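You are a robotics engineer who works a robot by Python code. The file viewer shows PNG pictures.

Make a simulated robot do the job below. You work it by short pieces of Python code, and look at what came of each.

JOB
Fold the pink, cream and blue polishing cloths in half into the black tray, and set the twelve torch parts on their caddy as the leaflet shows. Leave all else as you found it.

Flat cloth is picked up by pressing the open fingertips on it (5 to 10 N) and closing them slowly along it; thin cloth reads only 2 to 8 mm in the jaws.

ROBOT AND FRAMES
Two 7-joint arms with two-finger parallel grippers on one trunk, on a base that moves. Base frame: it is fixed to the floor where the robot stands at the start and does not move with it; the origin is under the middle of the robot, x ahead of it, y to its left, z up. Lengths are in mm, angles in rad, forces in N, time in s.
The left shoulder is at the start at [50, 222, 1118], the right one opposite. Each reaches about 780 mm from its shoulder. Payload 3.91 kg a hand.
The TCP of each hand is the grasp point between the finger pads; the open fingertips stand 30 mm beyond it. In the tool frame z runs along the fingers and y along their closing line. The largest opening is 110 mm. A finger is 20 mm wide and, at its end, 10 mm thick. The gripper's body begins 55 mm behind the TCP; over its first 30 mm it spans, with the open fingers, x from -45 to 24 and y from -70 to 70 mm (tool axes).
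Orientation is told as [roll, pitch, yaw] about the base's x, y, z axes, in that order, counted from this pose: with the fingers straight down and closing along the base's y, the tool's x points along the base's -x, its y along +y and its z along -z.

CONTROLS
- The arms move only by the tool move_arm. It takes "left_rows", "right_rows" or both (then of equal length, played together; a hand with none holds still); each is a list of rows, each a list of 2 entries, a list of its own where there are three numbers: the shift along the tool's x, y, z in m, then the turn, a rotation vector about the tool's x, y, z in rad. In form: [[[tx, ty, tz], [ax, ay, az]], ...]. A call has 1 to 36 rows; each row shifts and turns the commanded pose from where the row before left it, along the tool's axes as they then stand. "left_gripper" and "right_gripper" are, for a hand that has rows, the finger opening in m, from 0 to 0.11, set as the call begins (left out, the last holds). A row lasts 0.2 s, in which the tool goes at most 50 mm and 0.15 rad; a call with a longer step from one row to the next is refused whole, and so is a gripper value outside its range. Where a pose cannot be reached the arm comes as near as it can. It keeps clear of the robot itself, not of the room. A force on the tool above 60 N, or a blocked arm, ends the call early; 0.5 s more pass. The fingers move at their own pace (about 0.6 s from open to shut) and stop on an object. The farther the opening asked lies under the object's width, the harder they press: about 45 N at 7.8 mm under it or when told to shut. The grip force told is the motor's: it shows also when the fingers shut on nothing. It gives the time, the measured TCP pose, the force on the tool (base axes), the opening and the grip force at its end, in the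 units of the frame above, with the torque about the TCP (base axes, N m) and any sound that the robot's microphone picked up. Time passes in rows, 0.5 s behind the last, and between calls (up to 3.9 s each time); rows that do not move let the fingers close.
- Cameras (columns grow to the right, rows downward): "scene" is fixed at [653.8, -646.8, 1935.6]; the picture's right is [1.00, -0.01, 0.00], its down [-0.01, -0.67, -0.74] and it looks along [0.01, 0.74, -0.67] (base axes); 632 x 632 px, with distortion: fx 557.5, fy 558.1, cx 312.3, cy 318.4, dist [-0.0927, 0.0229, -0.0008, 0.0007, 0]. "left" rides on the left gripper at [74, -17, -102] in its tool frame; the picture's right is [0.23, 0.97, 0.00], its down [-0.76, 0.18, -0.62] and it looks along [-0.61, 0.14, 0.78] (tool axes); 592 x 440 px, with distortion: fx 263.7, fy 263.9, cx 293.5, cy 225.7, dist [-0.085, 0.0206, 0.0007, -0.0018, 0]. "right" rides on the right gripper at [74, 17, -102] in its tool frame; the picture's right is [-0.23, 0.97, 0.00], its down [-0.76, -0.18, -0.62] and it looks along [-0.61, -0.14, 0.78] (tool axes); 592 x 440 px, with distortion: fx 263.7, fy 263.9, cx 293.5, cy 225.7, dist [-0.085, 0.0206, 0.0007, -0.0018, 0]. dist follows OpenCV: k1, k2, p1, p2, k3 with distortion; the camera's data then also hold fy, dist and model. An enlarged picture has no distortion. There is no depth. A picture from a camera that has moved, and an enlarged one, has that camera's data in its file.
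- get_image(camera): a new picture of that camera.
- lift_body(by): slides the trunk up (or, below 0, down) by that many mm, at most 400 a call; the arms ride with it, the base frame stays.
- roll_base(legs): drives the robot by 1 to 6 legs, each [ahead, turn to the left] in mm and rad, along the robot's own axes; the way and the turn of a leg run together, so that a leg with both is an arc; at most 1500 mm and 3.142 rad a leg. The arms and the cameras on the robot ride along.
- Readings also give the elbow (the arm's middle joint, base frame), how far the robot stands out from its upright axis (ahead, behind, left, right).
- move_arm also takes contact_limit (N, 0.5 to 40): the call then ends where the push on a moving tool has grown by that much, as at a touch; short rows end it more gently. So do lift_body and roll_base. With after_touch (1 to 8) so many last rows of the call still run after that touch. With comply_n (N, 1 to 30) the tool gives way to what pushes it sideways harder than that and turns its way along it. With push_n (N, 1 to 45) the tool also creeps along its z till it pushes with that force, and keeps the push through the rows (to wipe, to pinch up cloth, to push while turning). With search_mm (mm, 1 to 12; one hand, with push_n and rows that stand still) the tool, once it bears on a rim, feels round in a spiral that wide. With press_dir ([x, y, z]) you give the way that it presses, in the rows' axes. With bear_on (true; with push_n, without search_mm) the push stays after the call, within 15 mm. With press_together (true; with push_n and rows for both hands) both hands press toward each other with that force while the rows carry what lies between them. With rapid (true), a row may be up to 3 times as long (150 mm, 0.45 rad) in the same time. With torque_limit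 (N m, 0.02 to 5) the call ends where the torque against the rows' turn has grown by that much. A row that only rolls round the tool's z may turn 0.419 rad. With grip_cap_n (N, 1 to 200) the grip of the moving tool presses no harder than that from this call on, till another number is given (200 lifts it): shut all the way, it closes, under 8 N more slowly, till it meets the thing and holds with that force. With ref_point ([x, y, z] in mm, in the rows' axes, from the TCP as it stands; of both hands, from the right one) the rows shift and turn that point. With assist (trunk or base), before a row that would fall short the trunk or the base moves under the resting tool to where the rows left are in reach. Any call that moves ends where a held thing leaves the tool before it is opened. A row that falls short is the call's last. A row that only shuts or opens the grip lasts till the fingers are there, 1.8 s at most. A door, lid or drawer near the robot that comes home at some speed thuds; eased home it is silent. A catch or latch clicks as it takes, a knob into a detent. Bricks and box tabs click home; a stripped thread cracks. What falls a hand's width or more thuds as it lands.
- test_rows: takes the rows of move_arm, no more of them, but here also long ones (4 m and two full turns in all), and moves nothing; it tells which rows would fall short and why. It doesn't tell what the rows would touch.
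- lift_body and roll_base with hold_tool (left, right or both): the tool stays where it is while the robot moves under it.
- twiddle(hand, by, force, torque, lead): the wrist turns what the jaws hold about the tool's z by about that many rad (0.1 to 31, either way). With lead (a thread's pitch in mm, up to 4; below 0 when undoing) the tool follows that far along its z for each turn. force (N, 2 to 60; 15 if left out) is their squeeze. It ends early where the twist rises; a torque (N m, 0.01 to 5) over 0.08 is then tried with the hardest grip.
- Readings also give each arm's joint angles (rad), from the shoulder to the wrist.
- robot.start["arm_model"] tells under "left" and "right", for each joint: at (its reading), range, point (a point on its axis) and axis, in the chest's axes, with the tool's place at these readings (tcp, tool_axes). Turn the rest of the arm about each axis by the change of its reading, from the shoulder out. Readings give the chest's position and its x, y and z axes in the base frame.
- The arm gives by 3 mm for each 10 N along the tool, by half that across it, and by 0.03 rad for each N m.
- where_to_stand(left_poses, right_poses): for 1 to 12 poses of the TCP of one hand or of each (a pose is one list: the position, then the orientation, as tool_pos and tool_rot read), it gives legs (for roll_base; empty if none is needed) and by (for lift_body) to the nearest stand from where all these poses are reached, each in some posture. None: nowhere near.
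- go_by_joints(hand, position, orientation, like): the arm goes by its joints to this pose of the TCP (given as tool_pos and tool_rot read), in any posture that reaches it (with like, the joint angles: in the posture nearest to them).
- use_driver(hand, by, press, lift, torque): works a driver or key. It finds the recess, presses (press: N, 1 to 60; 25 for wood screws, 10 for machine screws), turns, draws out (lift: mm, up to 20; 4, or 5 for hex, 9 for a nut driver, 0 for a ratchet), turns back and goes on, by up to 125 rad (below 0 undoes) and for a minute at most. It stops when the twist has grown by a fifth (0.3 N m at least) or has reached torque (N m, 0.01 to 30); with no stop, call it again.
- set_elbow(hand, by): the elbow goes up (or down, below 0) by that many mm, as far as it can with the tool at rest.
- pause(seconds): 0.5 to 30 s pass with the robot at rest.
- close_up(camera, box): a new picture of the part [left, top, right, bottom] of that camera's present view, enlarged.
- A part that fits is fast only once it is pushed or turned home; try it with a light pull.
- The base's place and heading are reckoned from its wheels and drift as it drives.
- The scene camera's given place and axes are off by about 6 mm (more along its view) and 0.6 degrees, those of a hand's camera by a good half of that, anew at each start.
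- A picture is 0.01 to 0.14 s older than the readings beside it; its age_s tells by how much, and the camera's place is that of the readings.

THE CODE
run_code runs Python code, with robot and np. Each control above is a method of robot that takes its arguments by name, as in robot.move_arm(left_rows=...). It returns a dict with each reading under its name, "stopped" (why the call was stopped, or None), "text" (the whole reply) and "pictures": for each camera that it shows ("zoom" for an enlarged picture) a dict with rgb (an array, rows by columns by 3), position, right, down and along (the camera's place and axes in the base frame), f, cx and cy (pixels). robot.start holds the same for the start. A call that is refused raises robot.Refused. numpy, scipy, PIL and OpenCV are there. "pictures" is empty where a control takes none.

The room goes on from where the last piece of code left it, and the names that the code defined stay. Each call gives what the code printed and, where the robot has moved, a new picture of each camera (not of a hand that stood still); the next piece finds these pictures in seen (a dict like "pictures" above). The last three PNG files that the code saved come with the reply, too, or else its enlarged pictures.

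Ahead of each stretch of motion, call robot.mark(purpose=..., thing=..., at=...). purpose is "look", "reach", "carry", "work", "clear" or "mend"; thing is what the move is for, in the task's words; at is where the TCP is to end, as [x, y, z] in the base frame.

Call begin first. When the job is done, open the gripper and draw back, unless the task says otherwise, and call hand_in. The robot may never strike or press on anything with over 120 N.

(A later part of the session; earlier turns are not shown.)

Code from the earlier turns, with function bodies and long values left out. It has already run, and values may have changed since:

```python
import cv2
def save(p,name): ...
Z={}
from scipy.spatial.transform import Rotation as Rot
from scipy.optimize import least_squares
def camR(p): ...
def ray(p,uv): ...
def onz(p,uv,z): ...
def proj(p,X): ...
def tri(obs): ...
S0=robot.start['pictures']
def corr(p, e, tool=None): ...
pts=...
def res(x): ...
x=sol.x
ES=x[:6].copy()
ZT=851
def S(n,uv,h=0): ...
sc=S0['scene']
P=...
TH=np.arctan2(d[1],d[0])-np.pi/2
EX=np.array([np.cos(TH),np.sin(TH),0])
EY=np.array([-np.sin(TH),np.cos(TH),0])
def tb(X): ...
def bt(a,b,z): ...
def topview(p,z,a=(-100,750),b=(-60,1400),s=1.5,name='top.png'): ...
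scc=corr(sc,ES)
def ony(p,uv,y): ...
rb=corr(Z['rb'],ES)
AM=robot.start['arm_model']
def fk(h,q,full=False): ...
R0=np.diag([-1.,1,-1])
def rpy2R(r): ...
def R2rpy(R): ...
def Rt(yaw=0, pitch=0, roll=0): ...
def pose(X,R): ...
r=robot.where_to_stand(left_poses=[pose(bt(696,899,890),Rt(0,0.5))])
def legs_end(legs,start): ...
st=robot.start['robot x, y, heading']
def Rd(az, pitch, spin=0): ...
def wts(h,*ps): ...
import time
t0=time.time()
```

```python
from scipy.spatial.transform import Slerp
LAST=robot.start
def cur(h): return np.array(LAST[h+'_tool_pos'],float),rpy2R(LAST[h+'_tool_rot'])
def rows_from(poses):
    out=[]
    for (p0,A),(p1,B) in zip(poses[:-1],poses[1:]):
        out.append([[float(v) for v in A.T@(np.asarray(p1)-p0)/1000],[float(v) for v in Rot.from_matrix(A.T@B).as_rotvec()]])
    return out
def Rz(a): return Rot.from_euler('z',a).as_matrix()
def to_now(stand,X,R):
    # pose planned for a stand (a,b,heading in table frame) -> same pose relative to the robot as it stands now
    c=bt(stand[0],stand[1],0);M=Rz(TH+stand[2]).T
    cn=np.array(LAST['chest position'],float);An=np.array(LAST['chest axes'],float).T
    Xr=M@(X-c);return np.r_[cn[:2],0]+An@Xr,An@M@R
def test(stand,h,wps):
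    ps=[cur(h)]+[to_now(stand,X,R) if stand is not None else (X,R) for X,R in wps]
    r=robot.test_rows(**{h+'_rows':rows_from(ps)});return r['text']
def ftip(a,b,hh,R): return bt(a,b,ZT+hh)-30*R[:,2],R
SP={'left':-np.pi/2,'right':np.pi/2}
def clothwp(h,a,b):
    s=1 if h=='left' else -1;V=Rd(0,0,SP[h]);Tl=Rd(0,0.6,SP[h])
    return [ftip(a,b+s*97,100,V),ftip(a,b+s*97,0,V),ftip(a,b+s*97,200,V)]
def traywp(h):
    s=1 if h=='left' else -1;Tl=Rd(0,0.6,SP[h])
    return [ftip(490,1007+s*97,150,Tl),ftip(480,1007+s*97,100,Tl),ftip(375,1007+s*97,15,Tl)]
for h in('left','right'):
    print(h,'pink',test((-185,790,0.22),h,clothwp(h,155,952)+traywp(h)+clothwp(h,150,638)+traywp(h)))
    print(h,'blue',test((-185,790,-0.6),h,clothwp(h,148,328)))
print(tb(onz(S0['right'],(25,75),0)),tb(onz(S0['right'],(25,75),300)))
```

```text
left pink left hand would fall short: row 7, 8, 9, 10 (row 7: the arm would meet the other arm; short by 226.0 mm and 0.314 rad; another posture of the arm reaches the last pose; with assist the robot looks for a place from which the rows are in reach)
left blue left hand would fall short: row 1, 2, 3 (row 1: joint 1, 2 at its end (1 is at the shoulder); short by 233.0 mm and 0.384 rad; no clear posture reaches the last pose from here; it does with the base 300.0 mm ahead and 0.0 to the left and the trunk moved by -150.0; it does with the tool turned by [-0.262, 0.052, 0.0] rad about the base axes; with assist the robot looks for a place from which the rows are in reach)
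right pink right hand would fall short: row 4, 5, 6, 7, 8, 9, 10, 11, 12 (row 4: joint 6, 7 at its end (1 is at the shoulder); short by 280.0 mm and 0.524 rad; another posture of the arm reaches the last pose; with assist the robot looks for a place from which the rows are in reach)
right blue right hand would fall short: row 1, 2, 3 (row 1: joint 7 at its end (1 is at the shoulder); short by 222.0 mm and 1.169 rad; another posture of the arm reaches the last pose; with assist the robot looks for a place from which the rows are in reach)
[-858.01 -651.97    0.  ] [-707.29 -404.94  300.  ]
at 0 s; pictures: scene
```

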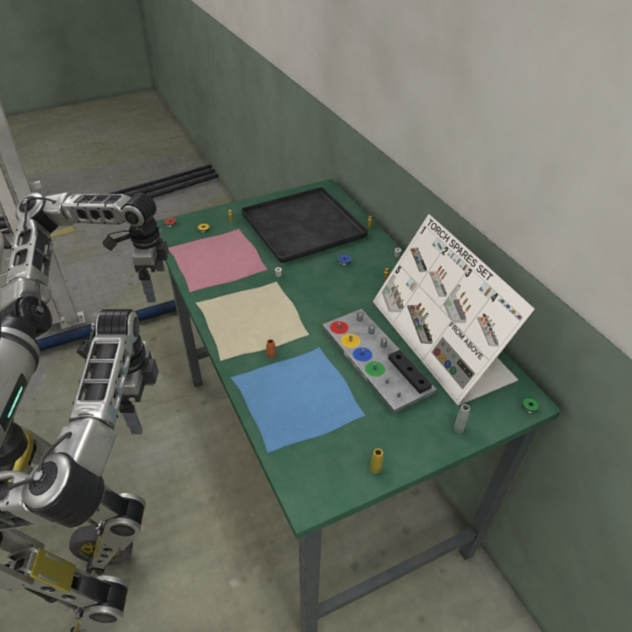

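```python
LIM=np.array(AM['left']['range'])
def Ry(a): return Rot.from_euler('y',a).as_matrix()
def wrap(a): return (np.asarray(a)+np.pi)%(2*np.pi)-np.pi
U_=np.array([20,0,-297.6]);F_=np.array([-20,0,-288.05])
def iks(h,X,R,n=72):
    # X,R in chest axes; returns list of (margin,q,elbow)
    s=1 if h=='left' else -1;Sh=np.array([50,s*222.2,0]);W=X-190*R[:,2];D=W-Sh;L=np.linalg.norm(D)
    qs=np.linspace(0.14,2.6,300);Ls=np.hypot(U_[0]+F_[0]*np.cos(qs)-F_[2]*np.sin(qs),U_[2]+F_[0]*np.sin(qs)+F_[2]*np.cos(qs))
    if L>Ls[0] or L<Ls[-1]: return []
    q4=np.interp(-L,-Ls,qs);w0=U_+Ry(-q4)@F_;d=D/L
    A=Rot.align_vectors([d],[w0/np.linalg.norm(w0)])[0].as_matrix();out=[]
    Ru=Rot.from_rotvec(np.linspace(0,2*np.pi,n,endpoint=False)[:,None]*d).as_matrix()@A
    import warnings
    with warnings.catch_warnings():
        warnings.simplefilter('ignore')
        e=Rot.from_matrix(Ru).as_euler('YXZ');w=Rot.from_matrix((Ru@Ry(-q4)).transpose(0,2,1)@R@R0.T).as_euler('ZYZ')
    for i in range(n):
        for a in (e[i],np.array([e[i,0]+np.pi,np.pi-e[i,1],e[i,2]+np.pi])):
            for b in (w[i],np.array([w[i,0]+np.pi,-w[i,1],w[i,2]+np.pi])):
                q=wrap([-a[0],s*a[1],s*a[2],q4,s*b[0],-b[1],s*b[2]])
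                m=np.minimum(q-LIM[:,0],LIM[:,1]-q).min()
                if m>0: out.append((m,q,Sh+Ru[i]@U_))
    return out
def chest(stand,X,R,cz=1118):
    M=Rz(TH+stand[2]).T;return M@(X-bt(stand[0],stand[1],cz)),M@R
def show(h,stand,wps,cz=1118,zmin=-150):
    for X,R in wps:
        Xc,Rc=chest(stand,X,R,cz);so=[s for s in iks(h,Xc,Rc) if s[2][2]>zmin];txt=''
        for sg in (-1,1):
            c=[s for s in so if s[1][5]*sg>0]
            if c: m,q,e=max(c,key=lambda s:s[0]);txt+=f' | m{m:.2f} {q} {e.round()}'
            else: txt+=' | none'
        print(h[0],tb(X).round(),txt)
so=iks('right',*fk('right',AM['right']['at']));print(min(so,key=lambda s:np.abs(s[1]-AM['right']['at']).sum()))
for h in('left','right'):
    show(h,(-185,790,0.22),clothwp(h,155,952)[1:]+traywp(h)+clothwp(h,150,638)[1:]);show(h,(-185,790,-0.6),clothwp(h,148,328)[1:])
```

```text
(np.float64(0.31470457614220315), array([ 1.97,  0.16, -1.46,  1.69, -1.16,  1.69, -1.56]), array([ 322.92, -248.57,  117.4 ]))
l [ 155. 1049.  881.]  | m0.49 [ 1.51  0.86 -1.66  2.02  1.47 -1.47 -0.62] [259. 435. -15.] | m0.48 [ 1.51  0.86 -1.66  2.02 -1.67  1.47  2.52] [259. 435. -15.]
l [ 155. 1049. 1081.]  | m0.49 [ 2.39  0.74 -2.07  1.9   2.15 -1.5  -0.81] [215. 409. 164.] | m0.49 [ 2.39  0.74 -2.07  1.9  -0.99  1.5   2.33] [215. 409. 164.]
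l [ 473. 1104. 1026.]  | m0.70 [ 1.7   0.3  -1.61  0.74  1.51 -1.08 -1.32] [338. 290.  37.] | m0.70 [ 1.7   0.3  -1.61  0.74 -1.63  1.08  1.82] [338. 290.  37.]
l [ 463. 1104.  976.]  | m0.77 [ 1.58  0.37 -1.53  0.87  1.36 -1.04 -1.24] [335. 311.   3.] | m0.77 [ 1.58  0.37 -1.53  0.87 -1.78  1.04  1.9 ] [335. 311.   3.]
l [ 358. 1104.  891.]  | m0.98 [ 1.41  0.73 -1.56  1.53  1.06 -0.99 -0.84] [282. 405. -38.] | m0.74 [ 1.33  0.72 -1.44  1.53 -2.12  1.04  2.26] [280. 404. -55.]
l [150. 735. 881.]  | m0.26 [ 1.42 -0.14 -1.59  1.58  1.42 -1.57 -0.07] [339. 161. -44.] | m0.06 [ 2.07 -0.34 -2.15  1.58 -0.97  0.91  2.92] [297. 107. 121.]
l [ 150.  735. 1081.]  | m0.26 [ 2.08 -0.14 -1.56  1.45  2.08 -1.57 -0.2 ] [305. 162. 143.] | m0.23 [ 2.37 -0.18 -1.85  1.45 -0.72  1.34  2.76] [256. 151. 203.]
l [148. 425. 881.]  | m0.17 [ 1.45 -0.23 -1.54  0.87  1.44 -1.54  0.13] [333. 134. -35.] | none
l [ 148.  425. 1081.]  | m0.09 [ 1.9  -0.31 -1.54  0.66  1.83 -1.77  0.03] [312. 113.  91.] | m0.00 [ 2.17 -0.4  -2.28  0.66 -0.5   1.55  3.  ] [279.  92. 141.]
r [155. 855. 881.]  | m0.58 [ 1.79  0.26 -1.95  1.93  1.67 -1.19  0.26] [ 337. -280.   57.] | m0.13 [ 1.65  0.3  -1.81  1.93 -1.57  1.34 -2.87] [ 339. -292.   19.]
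r [ 155.  855. 1081.]  | m0.61 [ 2.3   0.28 -1.85  1.8   2.25 -1.4   0.01] [ 270. -287.  191.] | m0.25 [ 2.72  0.05 -2.32  1.8  -0.38  1.1   2.74] [ 185. -222.  266.]
r [ 473.  910. 1026.]  | m0.36 [ 1.71 -0.05 -1.6   0.72  1.18 -1.32 -0.54] [ 344. -188.   39.] | m0.36 [ 1.71 -0.05 -1.6   0.72 -1.96  1.32  2.6 ] [ 344. -188.   39.]
r [463. 910. 976.]  | m0.40 [ 1.59  0.   -1.55  0.84  1.04 -1.32 -0.44] [ 348. -203.    7.] | m0.38 [ 1.45 -0.02 -1.24  0.84 -2.4   1.43  2.6 ] [ 346. -196.  -28.]
r [358. 910. 891.]  | m0.54 [ 1.43  0.14 -1.62  1.39  0.85 -1.44 -0.02] [ 344. -245.  -42.] | m0.15 [ 1.11  0.08 -1.17  1.39 -2.69  1.65  2.85] [ 320. -229. -126.]
r [150. 541. 881.]  | m0.10 [-0.4   2.41 -0.18  2.41  1.73 -0.58 -0.49] [ 154. -424.  193.] | m0.10 [-0.4   2.41 -0.18  2.41 -1.42  0.58  2.65] [ 154. -424.  193.]
r [ 150.  541. 1081.]  | m0.25 [ 0.26  2.25  0.05  2.26  2.29 -1.41 -0.8 ] [  21. -454.  186.] | m0.25 [ 0.26  2.25  0.05  2.26 -0.85  1.41  2.34] [  21. -454.  186.]
r [148. 231. 881.]  | m0.63 [ 1.64  0.51 -1.93  0.9   1.83 -1.35 -1.82] [ 319. -352.   11.] | m0.63 [ 1.64  0.51 -1.93  0.9  -1.32  1.35  1.32] [ 319. -352.   11.]
r [ 148.  231. 1081.]  | m0.34 [ 2.03  0.39 -2.14  0.7   2.12 -1.67 -1.95] [ 308. -318.  115.] | m0.34 [ 2.03  0.39 -2.14  0.7  -1.02  1.67  1.19] [ 308. -318.  115.]
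at 0 s; pictures: none, as the robot has not moved
```

```python
def upd(r):
    global LAST
    LAST=r
    return r
def brief(r,hs=('left','right')):
    print('t',r['time_s'],'stopped',r['stopped'])
    for h in hs: print(h,'tb',tb(r[h+'_tool_pos']),'rot',r[h+'_tool_rot'],'F',r[h+'_wrist_force'],'w',r[h+'_grip_width'],r[h+'_gripper_force'],'q',r[h+'_joint angles'])
def base_now():
    c=np.array(LAST['chest position'],float);A=np.array(LAST['chest axes'],float)
    return c[0],c[1],np.arctan2(A[0,1],A[0,0])
g=bt(-185,785,0);x_,y_,h_=base_now()
az=np.arctan2(g[1]-y_,g[0]-x_);dist=np.hypot(g[0]-x_,g[1]-y_)
legs=[[0,float(az-h_)],[float(dist),0],[0,float(TH+0.22-az)]];print(legs,g)
robot.mark(purpose='reach',thing='pink polishing cloth',at=[float(v) for v in bt(155,855,ZT+30)])
r=upd(robot.roll_base(legs=legs));print(r['text']);print(tb(r['chest position']),base_now()[2]-TH)
```

```text
[[0, 1.3027194034137946], [519.3628652407324, 0], [0, -0.6376457590166706]] [137.57 500.81   0.  ]
time_s: 8.0
left_tool_pos: [101.0, 1007.9, 1069.1]
left_tool_rot: [0.0, 0.0, 0.66]
left_wrist_force: [0.0, -0.2, -0.4]
left_wrist_torque: [0.1, 0.02, 0.0]
left_grip_width: 110.0
left_gripper_force: 0.1
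left_joint angles: [0.6, 1.913, -0.305, 2.012, 1.965, -1.73, 0.321]
left_elbow: [-160.0, 896.0, 1206.0]
right_tool_pos: [385.7, 726.6, 1086.4]
right_tool_rot: [-0.007, -0.002, 0.661]
right_wrist_force: [1.3, 0.5, 1.8]
right_wrist_torque: [0.05, 0.33, 0.06]
right_grip_width: 110.0
right_gripper_force: 0.1
right_joint angles: [1.976, 0.154, -1.468, 1.686, -1.154, 1.686, -1.567]
right_elbow: [547.0, 491.0, 1237.0]
trunk travel left (down, up): [-360.0, 122.0]
robot x, y, heading: [139.9, 489.9, 0.66]
stands out: [400.0, 290.0, 570.0, 300.0]
chest position: [139.5, 490.0, 1118.1]
chest axes: [[0.7899, 0.6132, 0.0002], [-0.6132, 0.7899, -0.0003], [-0.0003, 0.0001, 1.0]]
[-187.91  774.41 1118.1 ] 0.21504859325752723
at 8 s; pictures: scene, right, left
```

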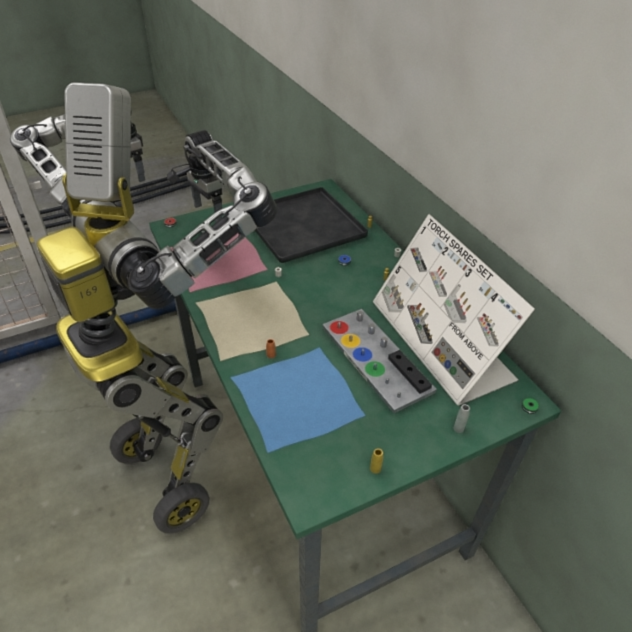

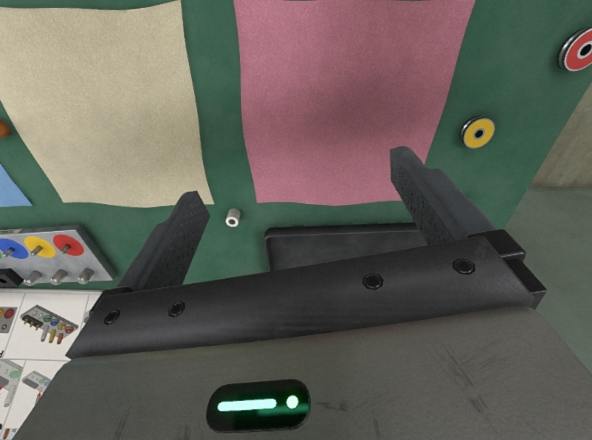

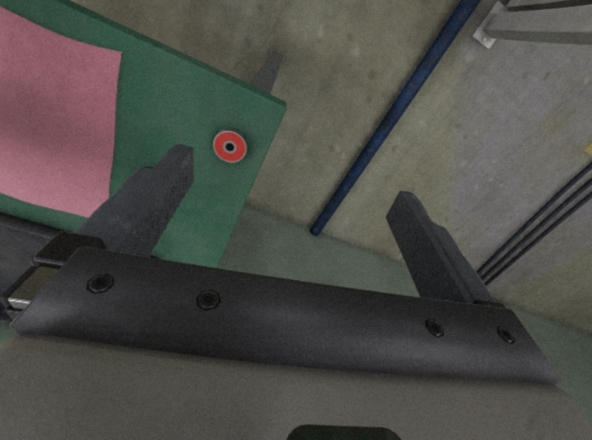

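```python
S1=dict(seen)
def c2w(p): return np.array(LAST['chest position'])+np.array(LAST['chest axes']).T@p
def w2c(X,R):
    A=np.array(LAST['chest axes'],float);U,_,Vt=np.linalg.svd(A);A=U@Vt;return A@(X-np.array(LAST['chest position'])),A@R
for c,uv,n in [('right',(257,202),'pk_fr'),('right',(213,204),'cr_fl'),('right',(63,204),'cr_fr'),('left',(121,52),'pk_nl')]:
    e=x[6:12] if c=='left' else x[12:18]
    print(n,tb(onz(corr(S1[c],e),uv,ZT)),tb(P[n]))
HQ={}
for h,b in(('left',1049),('right',855)):
    X,R=ftip(155,b,115,Rd(0,0,SP[h]));so=[s for s in iks(h,*w2c(X,R)) if s[1][5]<0]
    m,q,e=max(so,key=lambda s:s[0]);HQ[h]=(X,R,q);q0=np.array(LAST[h+'_joint angles']);print(h,m,q)
    for t in np.linspace(0,1,7):
        p,A,pp,_=fk(h,q0+t*(q-q0),True);print('  ',tb(c2w(p)).round(),tb(c2w(pp[3])).round(),A[:,2])
```

```text
pk_fr [282.63 824.69 851.  ] [280.43 826.93 851.  ]
cr_fl [285.3  755.69 851.  ] [282.79 757.15 851.  ]
cr_fr [280.25 506.06 851.  ] [271.51 506.29 851.  ]
pk_nl [  26.86 1069.08  851.  ] [  30.3  1078.25  851.  ]
left 0.518083765716836 [ 2.06  0.86 -1.93  2.    1.87 -1.47 -0.73]
   [   0. 1259. 1070.] [-283. 1270. 1207.] [-0.  0. -1.]
   [  26. 1237. 1030.] [-267. 1287. 1156.] [ 0.02 -0.17 -0.98]
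   [  63. 1197. 1005.] [-229. 1297. 1122.] [ 0.01 -0.29 -0.96]
   [  99. 1147.  993.] [-178. 1300. 1109.] [-0.02 -0.34 -0.94]
   [ 126. 1098.  991.] [-125. 1294. 1122.] [-0.05 -0.3  -0.95]
   [ 143. 1062.  992.] [ -79. 1278. 1157.] [-0.05 -0.18 -0.98]
   [ 155. 1049.  996.] [ -50. 1251. 1209.] [-0.  0. -1.]
right 0.6430269747485533 [ 2.03  0.24 -1.82  1.85  1.98 -1.34  0.15]
   [ 136.  882. 1087.] [ 180.  601. 1237.] [ 0.   -0.01 -1.  ]
   [  36.  941. 1112.] [ 180.  596. 1239.] [-0.46  0.42 -0.78]
   [  11. 1002. 1184.] [ 180.  592. 1240.] [-0.53  0.79 -0.32]
   [  78. 1051. 1218.] [ 179.  587. 1241.] [-0.14  0.99 -0.07]
   [ 171. 1050. 1164.] [ 179.  583. 1243.] [ 0.32  0.91 -0.27]
   [ 205.  976. 1059.] [ 179.  578. 1244.] [ 0.4   0.53 -0.75]
   [155. 855. 996.] [ 178.  573. 1245.] [-0.  0. -1.]
at 8 s; pictures: none, as the robot has not moved
```

```python
def fl(v): return [float(a) for a in v]
for h in('right','left'):
    X,R,q=HQ[h]
    robot.mark(purpose='reach',thing='pink polishing cloth',at=fl(X))
    r=upd(robot.go_by_joints(hand=h,position=fl(X),orientation=fl(R2rpy(R)),like=fl(q)));brief(r,[h])
    if r['stopped']:break
```

```text
t 12.7 stopped None
right tb [154.57 854.57 996.  ] rot [-0.002, 0.003, 2.014] F [2.4, 2.0, 0.9] w 110.0 0.0 q [2.044, 0.236, -1.831, 1.852, 1.984, -1.33, 0.148]
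t 16.0 stopped None
left tb [ 155.39 1048.85  996.4 ] rot [0.005, 0.0, -1.129] F [-2.4, 0.2, 0.1] w 110.0 0.1 q [2.058, 0.867, -1.922, 1.998, 1.861, -1.47, -0.726]
at 16 s; pictures: scene, right, left
```

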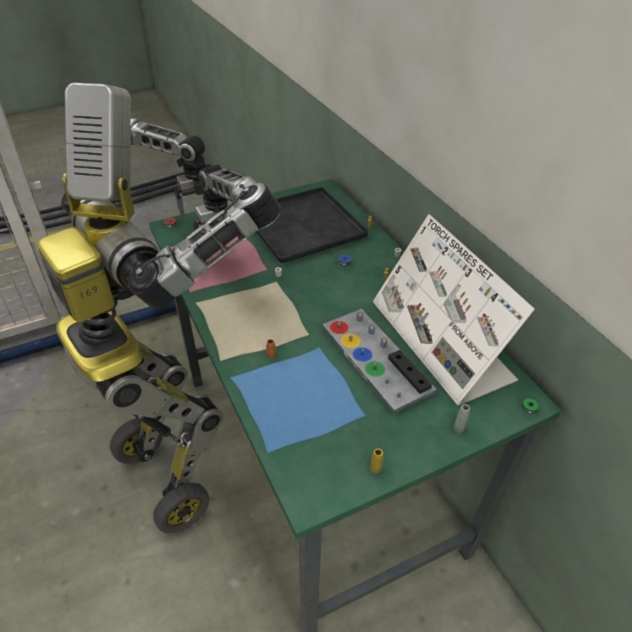

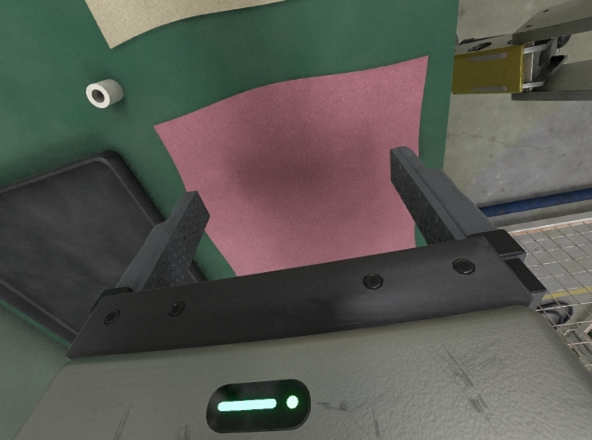

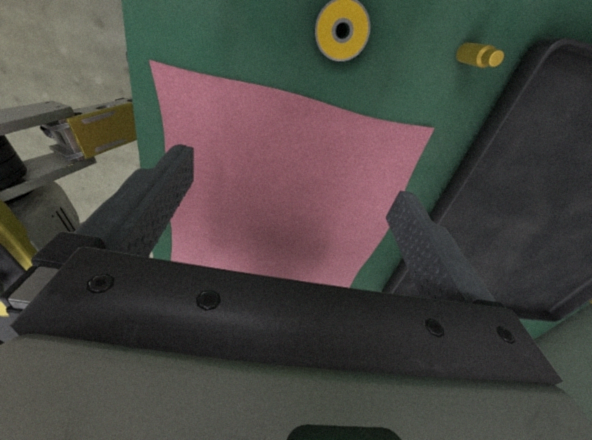

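```python
S2=dict(seen)
def zoom(cam,uv,half=50):
    W,H=(632,632) if cam=='scene' else (592,440);hy=half*H/W
    u=min(max(uv[0],half),W-half);v=min(max(uv[1],hy),H-hy)
    return robot.close_up(camera=cam,box=[int(u-half),int(v-hy),int(u+half),int(v+hy)])['pictures']['zoom']
def corner(p,uv,r=14):
    im=np.asarray(p['rgb']).astype(np.float32);k=4
    u0,v0=int(round(uv[0]))-r,int(round(uv[1]))-r
    pat=cv2.getRectSubPix(im,(2*r+1,2*r+1),(u0+r,v0+r));d=pat.reshape(-1,3)-pat.reshape(-1,3).mean(0)
    w=np.linalg.svd(d,full_matrices=False)[2][0];g=(pat@w).astype(np.float32)
    lo,hi=np.percentile(g,[8,92]);th=(lo+hi)/2
    G=cv2.resize(cv2.GaussianBlur(g,(0,0),0.6),None,fx=k,fy=k,interpolation=cv2.INTER_CUBIC);m=(G>th).astype(np.uint8)
    if m.mean()>.5:m=1-m
    c=max(cv2.findContours(m,cv2.RETR_EXTERNAL,cv2.CHAIN_APPROX_NONE)[0],key=len)[:,0].astype(float)
    n=m.shape[0];c=c[(c>1).all(1)&(c<n-2).all(1)];c=(c+.5)/k-.5
    cen=(np.argwhere(m)[:,::-1].mean(0)+.5)/k-.5;dr=np.array([r,r])-cen;dr/=np.linalg.norm(dr);ap=c[np.argmax(c@dr)]
    side=(c-ap)@[-dr[1],dr[0]];ds=np.linalg.norm(c-ap,axis=1);A=[];b=[]
    for s in(1,-1):
        q=c[(side*s>0)&(ds>2)&(ds<r)];mu=q.mean(0);nn=np.linalg.svd(q-mu)[2][1];A.append(nn);b.append(nn@mu)
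    return np.linalg.solve(A,b)+[u0,v0]
OBS=[];LM={};STANDS={0:np.array([0,0.])}
def addobs(st,cam,p,name,uv,sig=0.5): OBS.append((st,cam,{k:v for k,v in p.items() if k!='rgb'},name,np.array(uv,float),sig))
def addc(st,cam,p,name,uv,sig=0.5,r=14):
    c=corner(p,uv,r)
    if np.linalg.norm(c-uv)>4: print('corner off',name,uv,c)
    addobs(st,cam,p,name,c,sig)
for n in pts:
    LM[n]=[P[n].copy(),1.5]
    for c,p,uv in pts[n]: addc(0,c,p,n,uv,1.0,r=10)
for n in('pk_nl','pk_fr','bl_fl','bl_fr'):LM[n]=[P[n].copy(),1.5]
addc(0,'s',Z['p6'],'pk_fr',(297,131),1);addc(0,'s',Z['p4'],'bl_fl',(569,553),1.5);addc(0,'s',Z['p5'],'bl_fr',(211,92),1.5);addobs(0,'s',Z['p1'],'pk_nl',(81,318),3)
STANDS[1]=np.array(LAST['chest position'][:2])
for c,p,n,uv in [('r',S1['right'],'pk_fr',(257,202)),('r',S1['right'],'cr_fl',(213,204)),('r',S1['right'],'cr_fr',(63,204)),('l',S1['left'],'pk_nl',(121,52)),
 ('r',S2['right'],'pk_fr',(154,125)),('r',S2['right'],'pk_nr',(428,56)),('r',S2['right'],'cr_fl',(111,48)),('l',S2['left'],'pk_nl',(149,60)),('l',S2['left'],'pk_fl',(434,128))]: addc(1,c,p,n,uv,0.6,r=9)
CE={'s':ES.copy(),'l':x[6:12].copy(),'r':x[12:18].copy()};SE={0:np.zeros(3),1:np.zeros(3)};ZTOUCH=[]
def drift(p,st,se=None):
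    se=SE[st] if se is None else se
    if st==0:return p
    q=dict(p);c=np.r_[STANDS[st],0];M=Rz(se[2]);q['position']=M@(np.asarray(p['position'])-c)+c+[se[0],se[1],0]
    for k in('right','down','along'):q[k]=M@np.asarray(p[k])
    return q
def rv2m(v): return cv2.Rodrigues(np.asarray(v,float))[0]
def fproj(p,R,o,X):
    c=R.T@(X-o);a,b=c[0]/c[2],c[1]/c[2]
    if 'dist' in p:
        k1,k2,p1,p2,k3=p['dist'];r2=a*a+b*b;f=1+k1*r2+k2*r2*r2+k3*r2**3
        a,b=a*f+2*p1*a*b+p2*(r2+2*a*a),b*f+p1*(r2+2*b*b)+2*p2*a*b
    return np.array([p['f']*a+p['cx'],p.get('fy',p['f'])*b+p['cy']])
def BA(verbose=True):
    global ZT
    used=sorted({o[3] for o in OBS});sts=[s for s in sorted(STANDS) if s];li={n:i for i,n in enumerate(used)};n0=19+3*len(sts)
    RR=[camR(o[2]) for o in OBS]
    def f(v):
        E={'s':v[0:6],'l':v[6:12],'r':v[12:18]};ER={k:rv2m(E[k][3:]) for k in E};L=v[n0:].reshape(-1,3);out=[]
        D={s:(Rz(v[19+3*i+2]),np.r_[STANDS[s],0],np.r_[v[19+3*i:21+3*i],0]) for i,s in enumerate(sts)}
        for (st,c,p,n,uv,sg),R in zip(OBS,RR):
            o=p['position']+R@E[c][:3];R2=R@ER[c]
            if st and c!='s': M,cc,t=D[st];o=M@(o-cc)+cc+t;R2=M@R2
            out.append((fproj(p,R2,o,L[li[n]])-uv)/sg)
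        out+=[E['s'][:3]/[4,4,7],E['s'][3:]/0.007]+[E[c][:3]/2.2 for c in'lr']+[E[c][3:]/0.004 for c in'lr']
        out+=[v[19+3*i:22+3*i]/[25,25,0.03] for i in range(len(sts))]
        out.append([(L[li[n]][2]-v[18]-LM[n][1])/0.5 if LM[n][1] is not None else (L[li[n]][2]-LM[n][0][2])/50 for n in used])
        out.append([(v[18]-z)/0.7 for z in ZTOUCH])
        return np.concatenate(out)
    v0=np.r_[CE['s'],CE['l'],CE['r'],ZT,np.concatenate([SE.get(s,np.zeros(3)) for s in sts]),np.concatenate([LM[n][0] for n in used])]
    s=least_squares(f,v0,x_scale='jac',loss='soft_l1',f_scale=2,max_nfev=25);v=s.x
    CE.update(s=v[0:6],l=v[6:12],r=v[12:18]);ZT=v[18]
    for i,k in enumerate(sts):SE[k]=v[19+3*i:22+3*i]
    for n in used:LM[n][0]=v[n0+3*li[n]:n0+3*li[n]+3]
    if verbose:
        print('ZT',ZT,'SE',{k:SE[k]*[1,1,57.3] for k in sts[-3:]});print(v[:18].reshape(3,6)*[1,1,1,57.3,57.3,57.3])
        rs=s.fun[:2*len(OBS)].reshape(-1,2);print('rms',rs.std(),[(o[0],o[1],o[3],tuple(float(a) for a in r_.round(1))) for o,r_ in zip(OBS,rs) if np.abs(r_).max()>2.2])
ST=1
def w2r(X,st=None):
    st=ST if st is None else st;c=np.r_[STANDS[st],0];se=SE[st];return Rz(-se[2])@(np.asarray(X)-c-[se[0],se[1],0])+c
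def r2w(X,st=None):
    st=ST if st is None else st;c=np.r_[STANDS[st],0];se=SE[st];return Rz(se[2])@(np.asarray(X)-c)+c+[se[0],se[1],0]
def cc(p,cam,st=None):
    q=corr(p,CE[cam[0]]);return q if cam[0]=='s' else drift(q,ST if st is None else st)
BA()
for n in LM:print(n,tb(LM[n][0]),tb(w2r(LM[n][0])))
```

```text
corner off bl_nr (42, 235) [ 31.83 235.27]
ZT 850.0641920556034 SE {1: array([-3.6 ,  2.11, -0.16])}
[[ 3.72  1.63 -0.99 -0.74  0.3  -0.46]
 [-2.85 -0.74  7.04  0.03  0.26  0.06]
 [ 0.23  1.54 -5.93  0.05  0.17  0.17]]
rms 0.8947576973629161 [(0, 'l', 'bl_nr', (6.5, -0.3))]
cr_nr [ 20.11 519.49 851.31] [ 23.16 516.62 851.31]
cr_nl [ 30.42 769.52 851.62] [ 32.78 766.67 851.62]
cr_fl [283.82 756.81 851.47] [286.21 754.66 851.47]
cr_fr [273.56 505.96 851.54] [276.64 503.79 851.54]
pk_nr [ 28.91 823.43 851.43] [ 31.12 820.58 851.43]
pk_fl [ 281.   1076.71  851.68] [ 282.5  1074.55  851.68]
bl_nl [ 22.98 454.21 851.56] [ 26.21 451.34 851.56]
bl_nr [ 21.17 202.89 851.97] [ 25.1  200.02 851.97]
pk_nl [  27.72 1075.89  851.49] [  29.23 1073.03  851.49]
pk_fr [282.44 823.83 851.59] [284.65 821.68 851.59]
bl_fl [277.71 450.69 851.56] [280.95 448.53 851.56]
bl_fr [274.75 198.25 851.56] [278.69 196.08 851.56]
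at 16 s; pictures: none, as the robot has not moved
```

```python
OBS[:]=[o for o in OBS if not(o[1]=='l' and o[3]=='bl_nr')]
from scipy.interpolate import PchipInterpolator
def spline(start,wps,ns):
    # start pose, waypoint poses, rows per segment -> poses, eased at both ends
    ps=[start]+list(wps);t=np.r_[0,np.cumsum(ns)].astype(float);N=int(t[-1])
    tt=np.r_[-1e3,t,N+1e3];Pp=np.array([p[0] for p in ps]);f=PchipInterpolator(tt,np.vstack([Pp[0],Pp,Pp[-1]]))
    sl=Slerp(t,Rot.from_matrix([p[1] for p in ps]))
    return [(f(k),sl(k).as_matrix()) for k in range(N+1)]
def fit_ns(starts,wpss,v=34,w=0.135):
    ns=[]
    for i in range(len(wpss[0])):
        n=1
        for s,wp in zip(starts,wpss):
            a=s if i==0 else wp[i-1];b=wp[i]
            n=max(n,np.linalg.norm(b[0]-a[0])/(v[i] if np.ndim(v) else v),Rot.from_matrix(a[1].T@b[1]).magnitude()/w)
        ns.append(int(np.ceil(n-1e-6)))
    return ns
def plan(W,v=32,ns=None):
    hs=list(W);st=[cur(h) for h in hs];ns=list(ns or fit_ns(st,[W[h] for h in hs],v))
    while True:
        out={h+'_rows':rows_from(spline(s,W[h],ns)) for h,s in zip(hs,st)}
        mx=np.max([[np.linalg.norm(r[0]) for r in rr] for rr in out.values()],axis=0)
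        if mx.max()<0.0495:return out
        ns[int(np.searchsorted(np.cumsum(ns),np.argmax(mx),side='right'))]+=1
def go(W,v=32,ns=None,grip=None,check=True,**kw):
    a=plan(W,v,ns);n=len(next(iter(a.values())))
    if check:
        t=robot.test_rows(**{k:rr[:36] for k,rr in a.items()})['text']
        if 'short' in t: print('NOT MOVED:',t);return None
    for i in range(0,n,36):
        b={k:rr[i:i+36] for k,rr in a.items()}
        if grip is not None and i==0:
            for h in W:b[h+'_gripper']=grip/1000
        r=upd(robot.move_arm(**b,**kw))
        if r['stopped']:break
    brief(r,list(W));return r
Z0=[[0,0,0],[0,0,0]]
def cloth_mid(pre):
    c={k:w2r(LM[pre+'_'+k][0]) for k in('nl','nr','fl','fr')}
    L=(c['nl']+c['fl'])/2;Rr=(c['nr']+c['fr'])/2;d=(L-Rr)/np.linalg.norm(L-Rr);az=np.arctan2(d[1],d[0])-np.pi/2-TH
    return L,Rr,d,az
def edge_mid(p,cam,X0,d,rng=25):
    ts=np.arange(-rng,rng,0.25);uv=proj(cc(p,cam),np.array([r2w(X0+t*d) for t in ts])).astype(np.float32)
    col=cv2.remap(cv2.GaussianBlur(np.asarray(p['rgb']).astype(np.float32),(0,0),1),uv[None,:,0],uv[None,:,1],cv2.INTER_LINEAR)[0]
    return ts[np.argmax(np.linalg.norm(np.gradient(col,axis=0),axis=1))]
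L,Rr,d,az=cloth_mid('pk');eL=edge_mid(S2['left'],'left',L,d,16);eR=edge_mid(S2['right'],'right',Rr,d,16);print(eL,eR,az)
PIN={'left':L+d*(eL-30)+2*EX,'right':Rr+d*(eR+30)+2*EX};print({h:tb(PIN[h]) for h in PIN})
W={h:[(np.r_[PIN[h][:2],ZT+30+6],Rd(az,0,SP[h]))] for h in PIN}
robot.mark(purpose='reach',thing='pink polishing cloth',at=fl(W['right'][0][0]))
r=go(W,v=20,grip=50)
r=upd(robot.move_arm(left_rows=[Z0]*4,right_rows=[Z0]*4,push_n=7));print(r['text'])
```

```text
-2.25 -7.0 0.007984847428217368
{'left': array([ 158.13, 1041.54,  851.57]), 'right': array([159.7 , 844.13, 851.52])}
t 17.6 stopped None
left tb [ 157.41 1041.24  884.8 ] rot [-0.004, 0.004, -1.119] F [-1.7, -0.9, 1.2] w 50.0 0.0 q [1.841, 0.812, -2.051, 2.004, 1.627, -1.244, -0.641]
right tb [160.04 844.21 886.2 ] rot [-0.002, 0.002, 2.025] F [2.1, 0.4, 0.8] w 49.7 0.0 q [1.861, 0.215, -2.009, 1.887, 1.744, -1.14, 0.206]
time_s: 18.7
left_tool_pos: [336.3, 879.4, 881.5]
left_tool_rot: [-0.002, 0.005, -1.119]
left_wrist_force: [-1.8, -0.9, 5.5]
left_mean force: [-1.74, -0.92, 1.91]
left_wrist_torque: [0.01, 0.04, -0.24]
left_grip_width: 49.9
left_gripper_force: 0.1
left_joint angles: [1.833, 0.81, -2.054, 2.002, 1.616, -1.237, -0.637]
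left_elbow: [87.0, 987.0, 1166.0]
right_tool_pos: [423.6, 703.2, 880.7]
right_tool_rot: [0.002, 0.0, 2.025]
right_wrist_force: [3.3, -0.5, 8.6]
right_mean force: [2.85, 0.16, 2.62]
right_wrist_torque: [0.05, 0.44, -0.09]
right_grip_width: 49.7
right_gripper_force: 0.1
right_joint angles: [1.845, 0.213, -2.014, 1.88, 1.731, -1.131, 0.204]
right_elbow: [569.0, 484.0, 1190.0]
left joints allow a turn about the tool's z of: [2.269, -3.665]
right joints allow a turn about the tool's z of: [3.316, -3.142]
trunk travel left (down, up): [-360.0, 122.0]
robot x, y, heading: [139.9, 489.9, 0.66]
stands out: [450.0, 290.0, 490.0, 330.0]
chest position: [139.3, 489.5, 1118.5]
chest axes: [[0.7902, 0.6129, 0.0007], [-0.6129, 0.7902, 0.0001], [-0.0006, -0.0005, 1.0]]
at 19 s; pictures: scene, right, left
```

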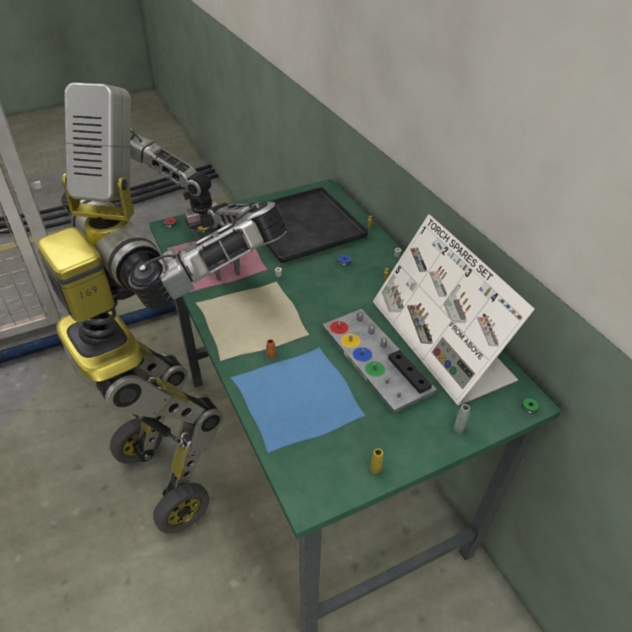

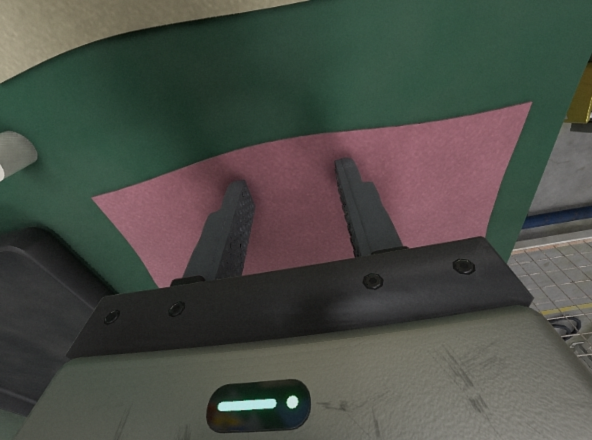

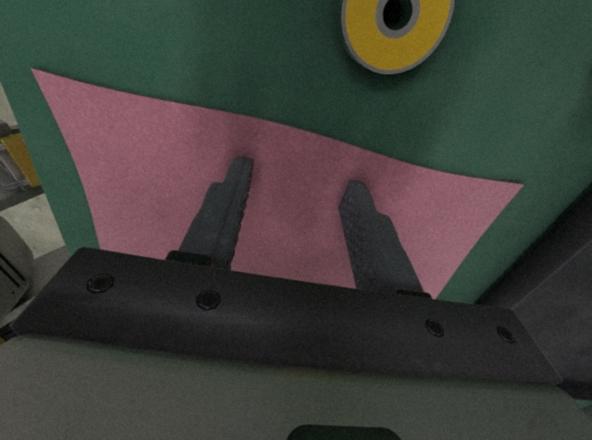

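```python
S3=dict(seen);ZTOUCH+= [850.0]
robot.mark(purpose='work',thing='pink polishing cloth',at=fl(cur('right')[0]))
r=upd(robot.move_arm(left_rows=[Z0]*7,right_rows=[Z0]*7,push_n=7,left_gripper=0,right_gripper=0,grip_cap_n=30));brief(r)
```

```text
t 25.1 stopped None
left tb [ 157.32 1040.83  881.4 ] rot [0.0, 0.002, -1.115] F [-0.8, -1.2, 7.1] w 0.0 13.8 q [1.827, 0.813, -2.047, 2.004, 1.613, -1.239, -0.634]
right tb [159.62 844.96 880.8 ] rot [-0.002, -0.005, 2.021] F [1.7, -0.3, 5.5] w 2.4 30.1 q [1.843, 0.216, -2.011, 1.885, 1.723, -1.131, 0.215]
at 25 s; pictures: scene, right, left
```

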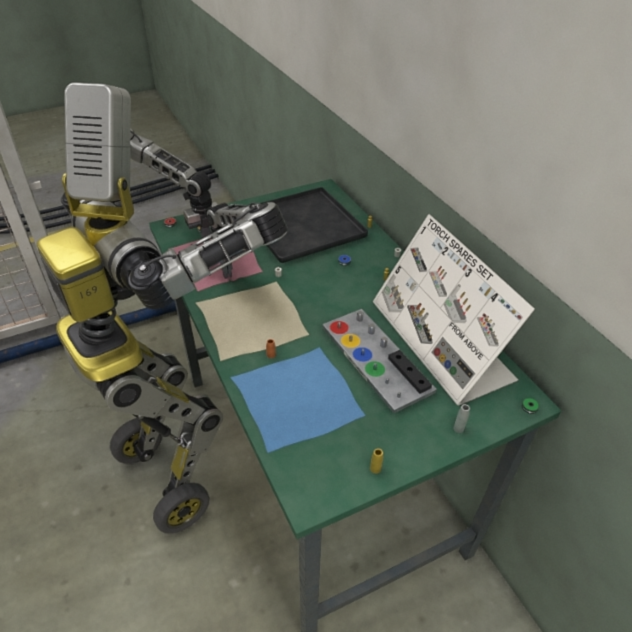

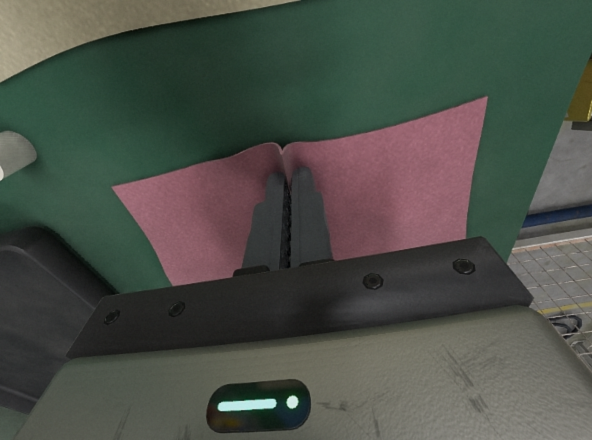

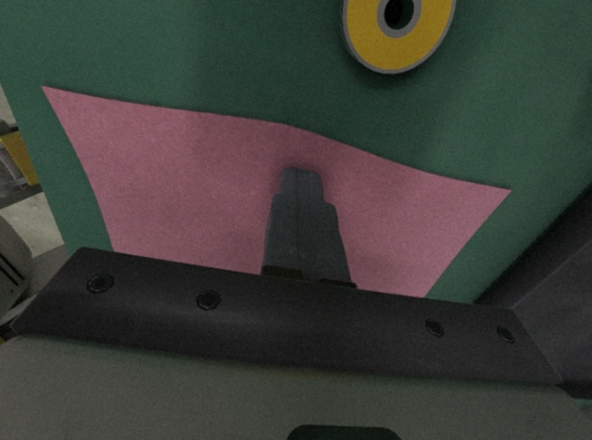

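```python
S4=dict(seen)
save(zoom('right',(287,175),70),'a.png');save(zoom('left',(298,165),70),'b.png');save(zoom('scene',(222,260),60),'c.png')
for c,uv in [('right',(112,186)),('right',(487,97)),('left',(41,86)),('left',(511,190))]:
    print(c,tb(w2r(onz(cc(S4[c],c),corner(S4[c],uv,9),ZT+1))))
for c,uv in [('right',(92,198)),('right',(531,102)),('left',(32,68)),('left',(523,184))]:
    print(c,tb(w2r(onz(cc(S3[c],c),corner(S3[c],uv,9),ZT+1))))
print(LAST['text'])
```

```text
right [267.81 818.69 851.06]
right [ 54.21 814.53 851.06]
left [  31.05 1065.14  851.06]
left [ 279.65 1069.    851.06]
right [285.74 821.85 851.06]
right [ 30.32 821.19 851.06]
left [  28.75 1072.5   851.06]
left [ 284.28 1074.17  851.06]
time_s: 25.1
left_tool_pos: [336.4, 879.1, 881.4]
left_tool_rot: [0.0, 0.002, -1.115]
left_wrist_force: [-0.8, -1.2, 7.1]
left_mean force: [-1.04, -0.84, 6.81]
left_wrist_torque: [0.05, -0.2, -0.1]
left_grip_width: 0.0
left_gripper_force: 13.8
left_joint angles: [1.827, 0.813, -2.047, 2.004, 1.613, -1.239, -0.634]
left_elbow: [86.0, 988.0, 1165.0]
right_tool_pos: [422.8, 703.3, 880.8]
right_tool_rot: [-0.002, -0.005, 2.021]
right_wrist_force: [1.7, -0.3, 5.5]
right_mean force: [1.76, -0.51, 7.0]
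right_wrist_torque: [0.1, 0.26, 0.06]
right_grip_width: 2.4
right_gripper_force: 30.1
right_joint angles: [1.843, 0.216, -2.011, 1.885, 1.723, -1.131, 0.215]
right_elbow: [570.0, 484.0, 1189.0]
left joints allow a turn about the tool's z of: [2.269, -3.665]
right joints allow a turn about the tool's z of: [3.316, -3.142]
trunk travel left (down, up): [-360.0, 122.0]
robot x, y, heading: [139.9, 489.9, 0.66]
stands out: [450.0, 290.0, 500.0, 330.0]
chest position: [139.5, 489.4, 1118.2]
chest axes: [[0.7902, 0.6129, 0.0007], [-0.6129, 0.7902, 0.0002], [-0.0004, -0.0006, 1.0]]
at 25 s; pictures: a.png, b.png, c.png
```

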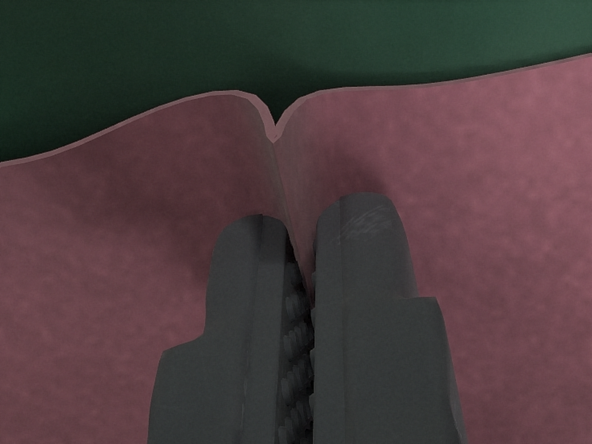

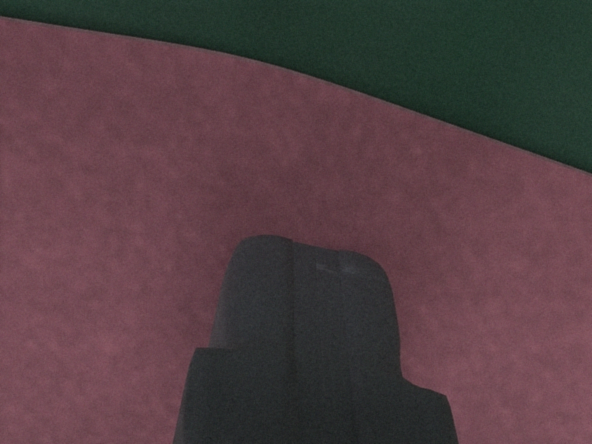

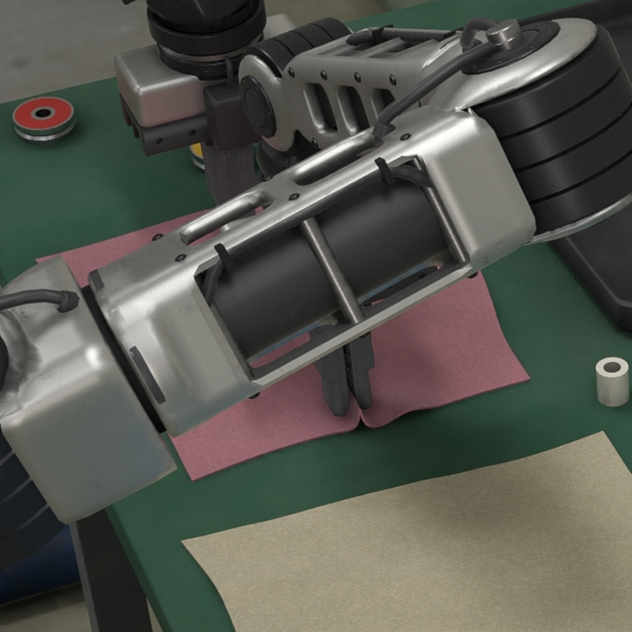

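```python
X,R=cur('left');R=Rd(az,0,SP['left'])
robot.mark(purpose='mend',thing='pink polishing cloth',at=fl(X-6*EY))
r=go({'left':[(X+[0,0,7],R)]},check=False)
r=go({'left':[(X+[0,0,3]-6*EY,R)]},ns=[2],grip=50,check=False)
r=upd(robot.move_arm(left_rows=[Z0]*5,push_n=9.5));brief(r,['left'])
r=upd(robot.move_arm(left_rows=[Z0]*7,push_n=9.5,left_gripper=0,grip_cap_n=30));brief(r)
```

```text
t 25.8 stopped None
left tb [ 157.17 1041.68  884.7 ] rot [-0.004, 0.0, -1.115] F [-1.3, -0.6, 0.5] w 0.0 13.5 q [1.833, 0.817, -2.042, 2.004, 1.625, -1.248, -0.641]
t 26.7 stopped None
left tb [ 157.   1034.12  884.6 ] rot [-0.004, 0.0, -1.115] F [-1.0, -0.4, 1.7] w 49.9 0.2 q [1.829, 0.798, -2.035, 2.007, 1.623, -1.248, -0.616]
t 27.8 stopped None
left tb [ 156.82 1034.43  881.4 ] rot [0.0, 0.002, -1.115] F [-2.9, -0.3, 8.6] w 49.9 0.1 q [1.82, 0.798, -2.037, 2.007, 1.611, -1.241, -0.613]
t 31.2 stopped None
left tb [ 157.72 1034.22  881.4 ] rot [0.005, 0.0, -1.122] F [-0.3, -0.5, 10.3] w 2.2 27.9 q [1.815, 0.801, -2.032, 2.009, 1.606, -1.239, -0.62]
right tb [159.58 844.87 880.8 ] rot [-0.002, -0.005, 2.021] F [1.8, -0.3, 5.6] w 2.5 29.9 q [1.843, 0.216, -2.011, 1.885, 1.723, -1.131, 0.215]
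at 31 s; pictures: scene, left
```

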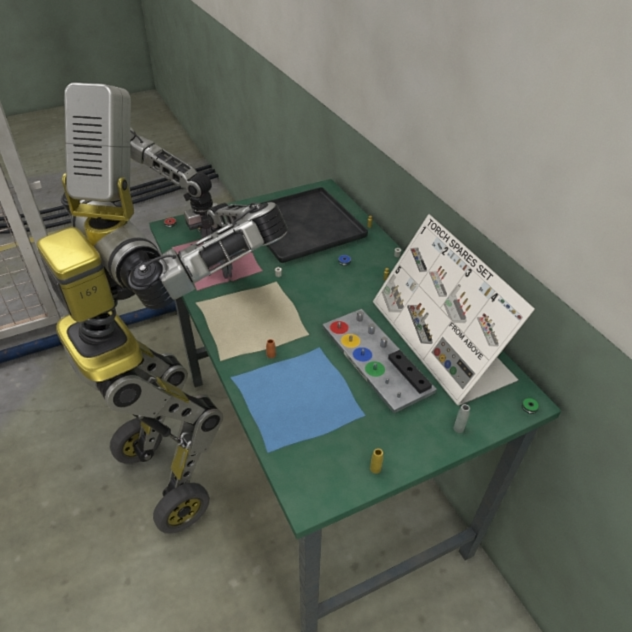

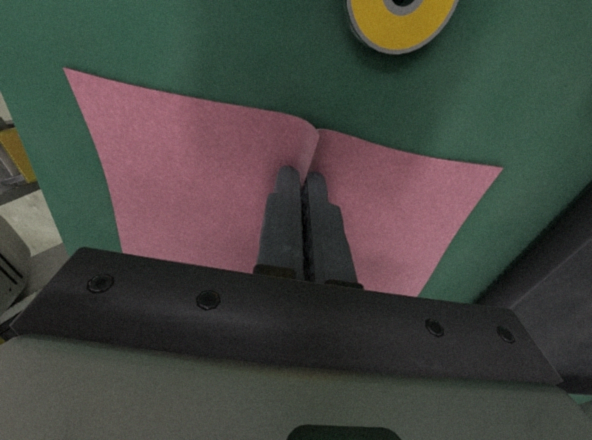

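```python
S5=dict(seen)
for uv in [(63,68),(503,168)]: print(tb(w2r(onz(cc(S5['left'],'l'),corner(S5['left'],uv,9),ZT+1))))
bk=cc(Z['back'],'s')
print(tri([(bk,(320,373)),(cc(S2['right'],'r'),(110,152)),(cc(S1['right'],'r'),(266,230))]))
for hh in (16,22):
    print(hh,[tb(w2r(onz(bk,uv,ZT+hh))).round() for uv in [(224,255),(419,202),(530,309),(320,374)]])
    print([tb(w2r(onz(cc(S2['right'],'r'),uv,ZT+hh))).round() for uv in [(0,188),(100,152),(120,156),(165,218)]],[tb(w2r(onz(cc(S2['left'],'l'),uv,ZT+hh))).round() for uv in [(437,222),(535,43),(575,40),(555,320)]])
W={h:[(cur(h)[0]+[0,0,60],Rd(az,0,SP[h])),(cur(h)[0]+[0,0,165],Rd(az,0,SP[h]))] for h in('left','right')}
robot.mark(purpose='work',thing='pink polishing cloth',at=fl(W['right'][-1][0]))
r=go(W,v=18)
save(zoom('scene',(225,235),75),'c.png')
```

```text
[  44.5  1069.17  851.06]
[ 265.18 1072.27  851.06]
(array([581.64, 768.35, 866.29]), [6.48, 3.03, 4.46])
16 [array([ 328., 1166.,  866.]), array([ 659., 1181.,  866.]), array([667., 851., 866.]), array([339., 839., 866.])]
[array([480., 834., 866.]), array([341., 828., 866.]), array([324., 837., 866.]), array([319., 915., 866.])] [array([334., 984., 866.]), array([ 317., 1155.,  866.]), array([ 345., 1164.,  866.]), array([675., 838., 866.])]
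22 [array([ 325., 1157.,  872.]), array([ 654., 1172.,  872.]), array([662., 844., 872.]), array([336., 831., 872.])]
[array([471., 833., 872.]), array([336., 827., 872.]), array([319., 835., 872.]), array([314., 912., 872.])] [array([329., 987., 872.]), array([ 312., 1154.,  872.]), array([ 340., 1163.,  872.]), array([661., 845., 872.])]
t 33.7 stopped None
left tb [ 158.46 1035.08 1043.  ] rot [-0.007, 0.0, -1.114] F [-2.0, -1.3, -0.6] w 2.2 27.6 q [2.098, 0.813, -1.824, 1.932, 1.957, -1.581, -0.7]
right tb [ 160.03  844.66 1043.5 ] rot [0.003, 0.002, 2.03] F [1.1, 2.1, 0.0] w 2.4 29.7 q [2.103, 0.286, -1.756, 1.815, 2.068, -1.438, 0.077]
at 34 s; pictures: scene, right, left, c.png
```

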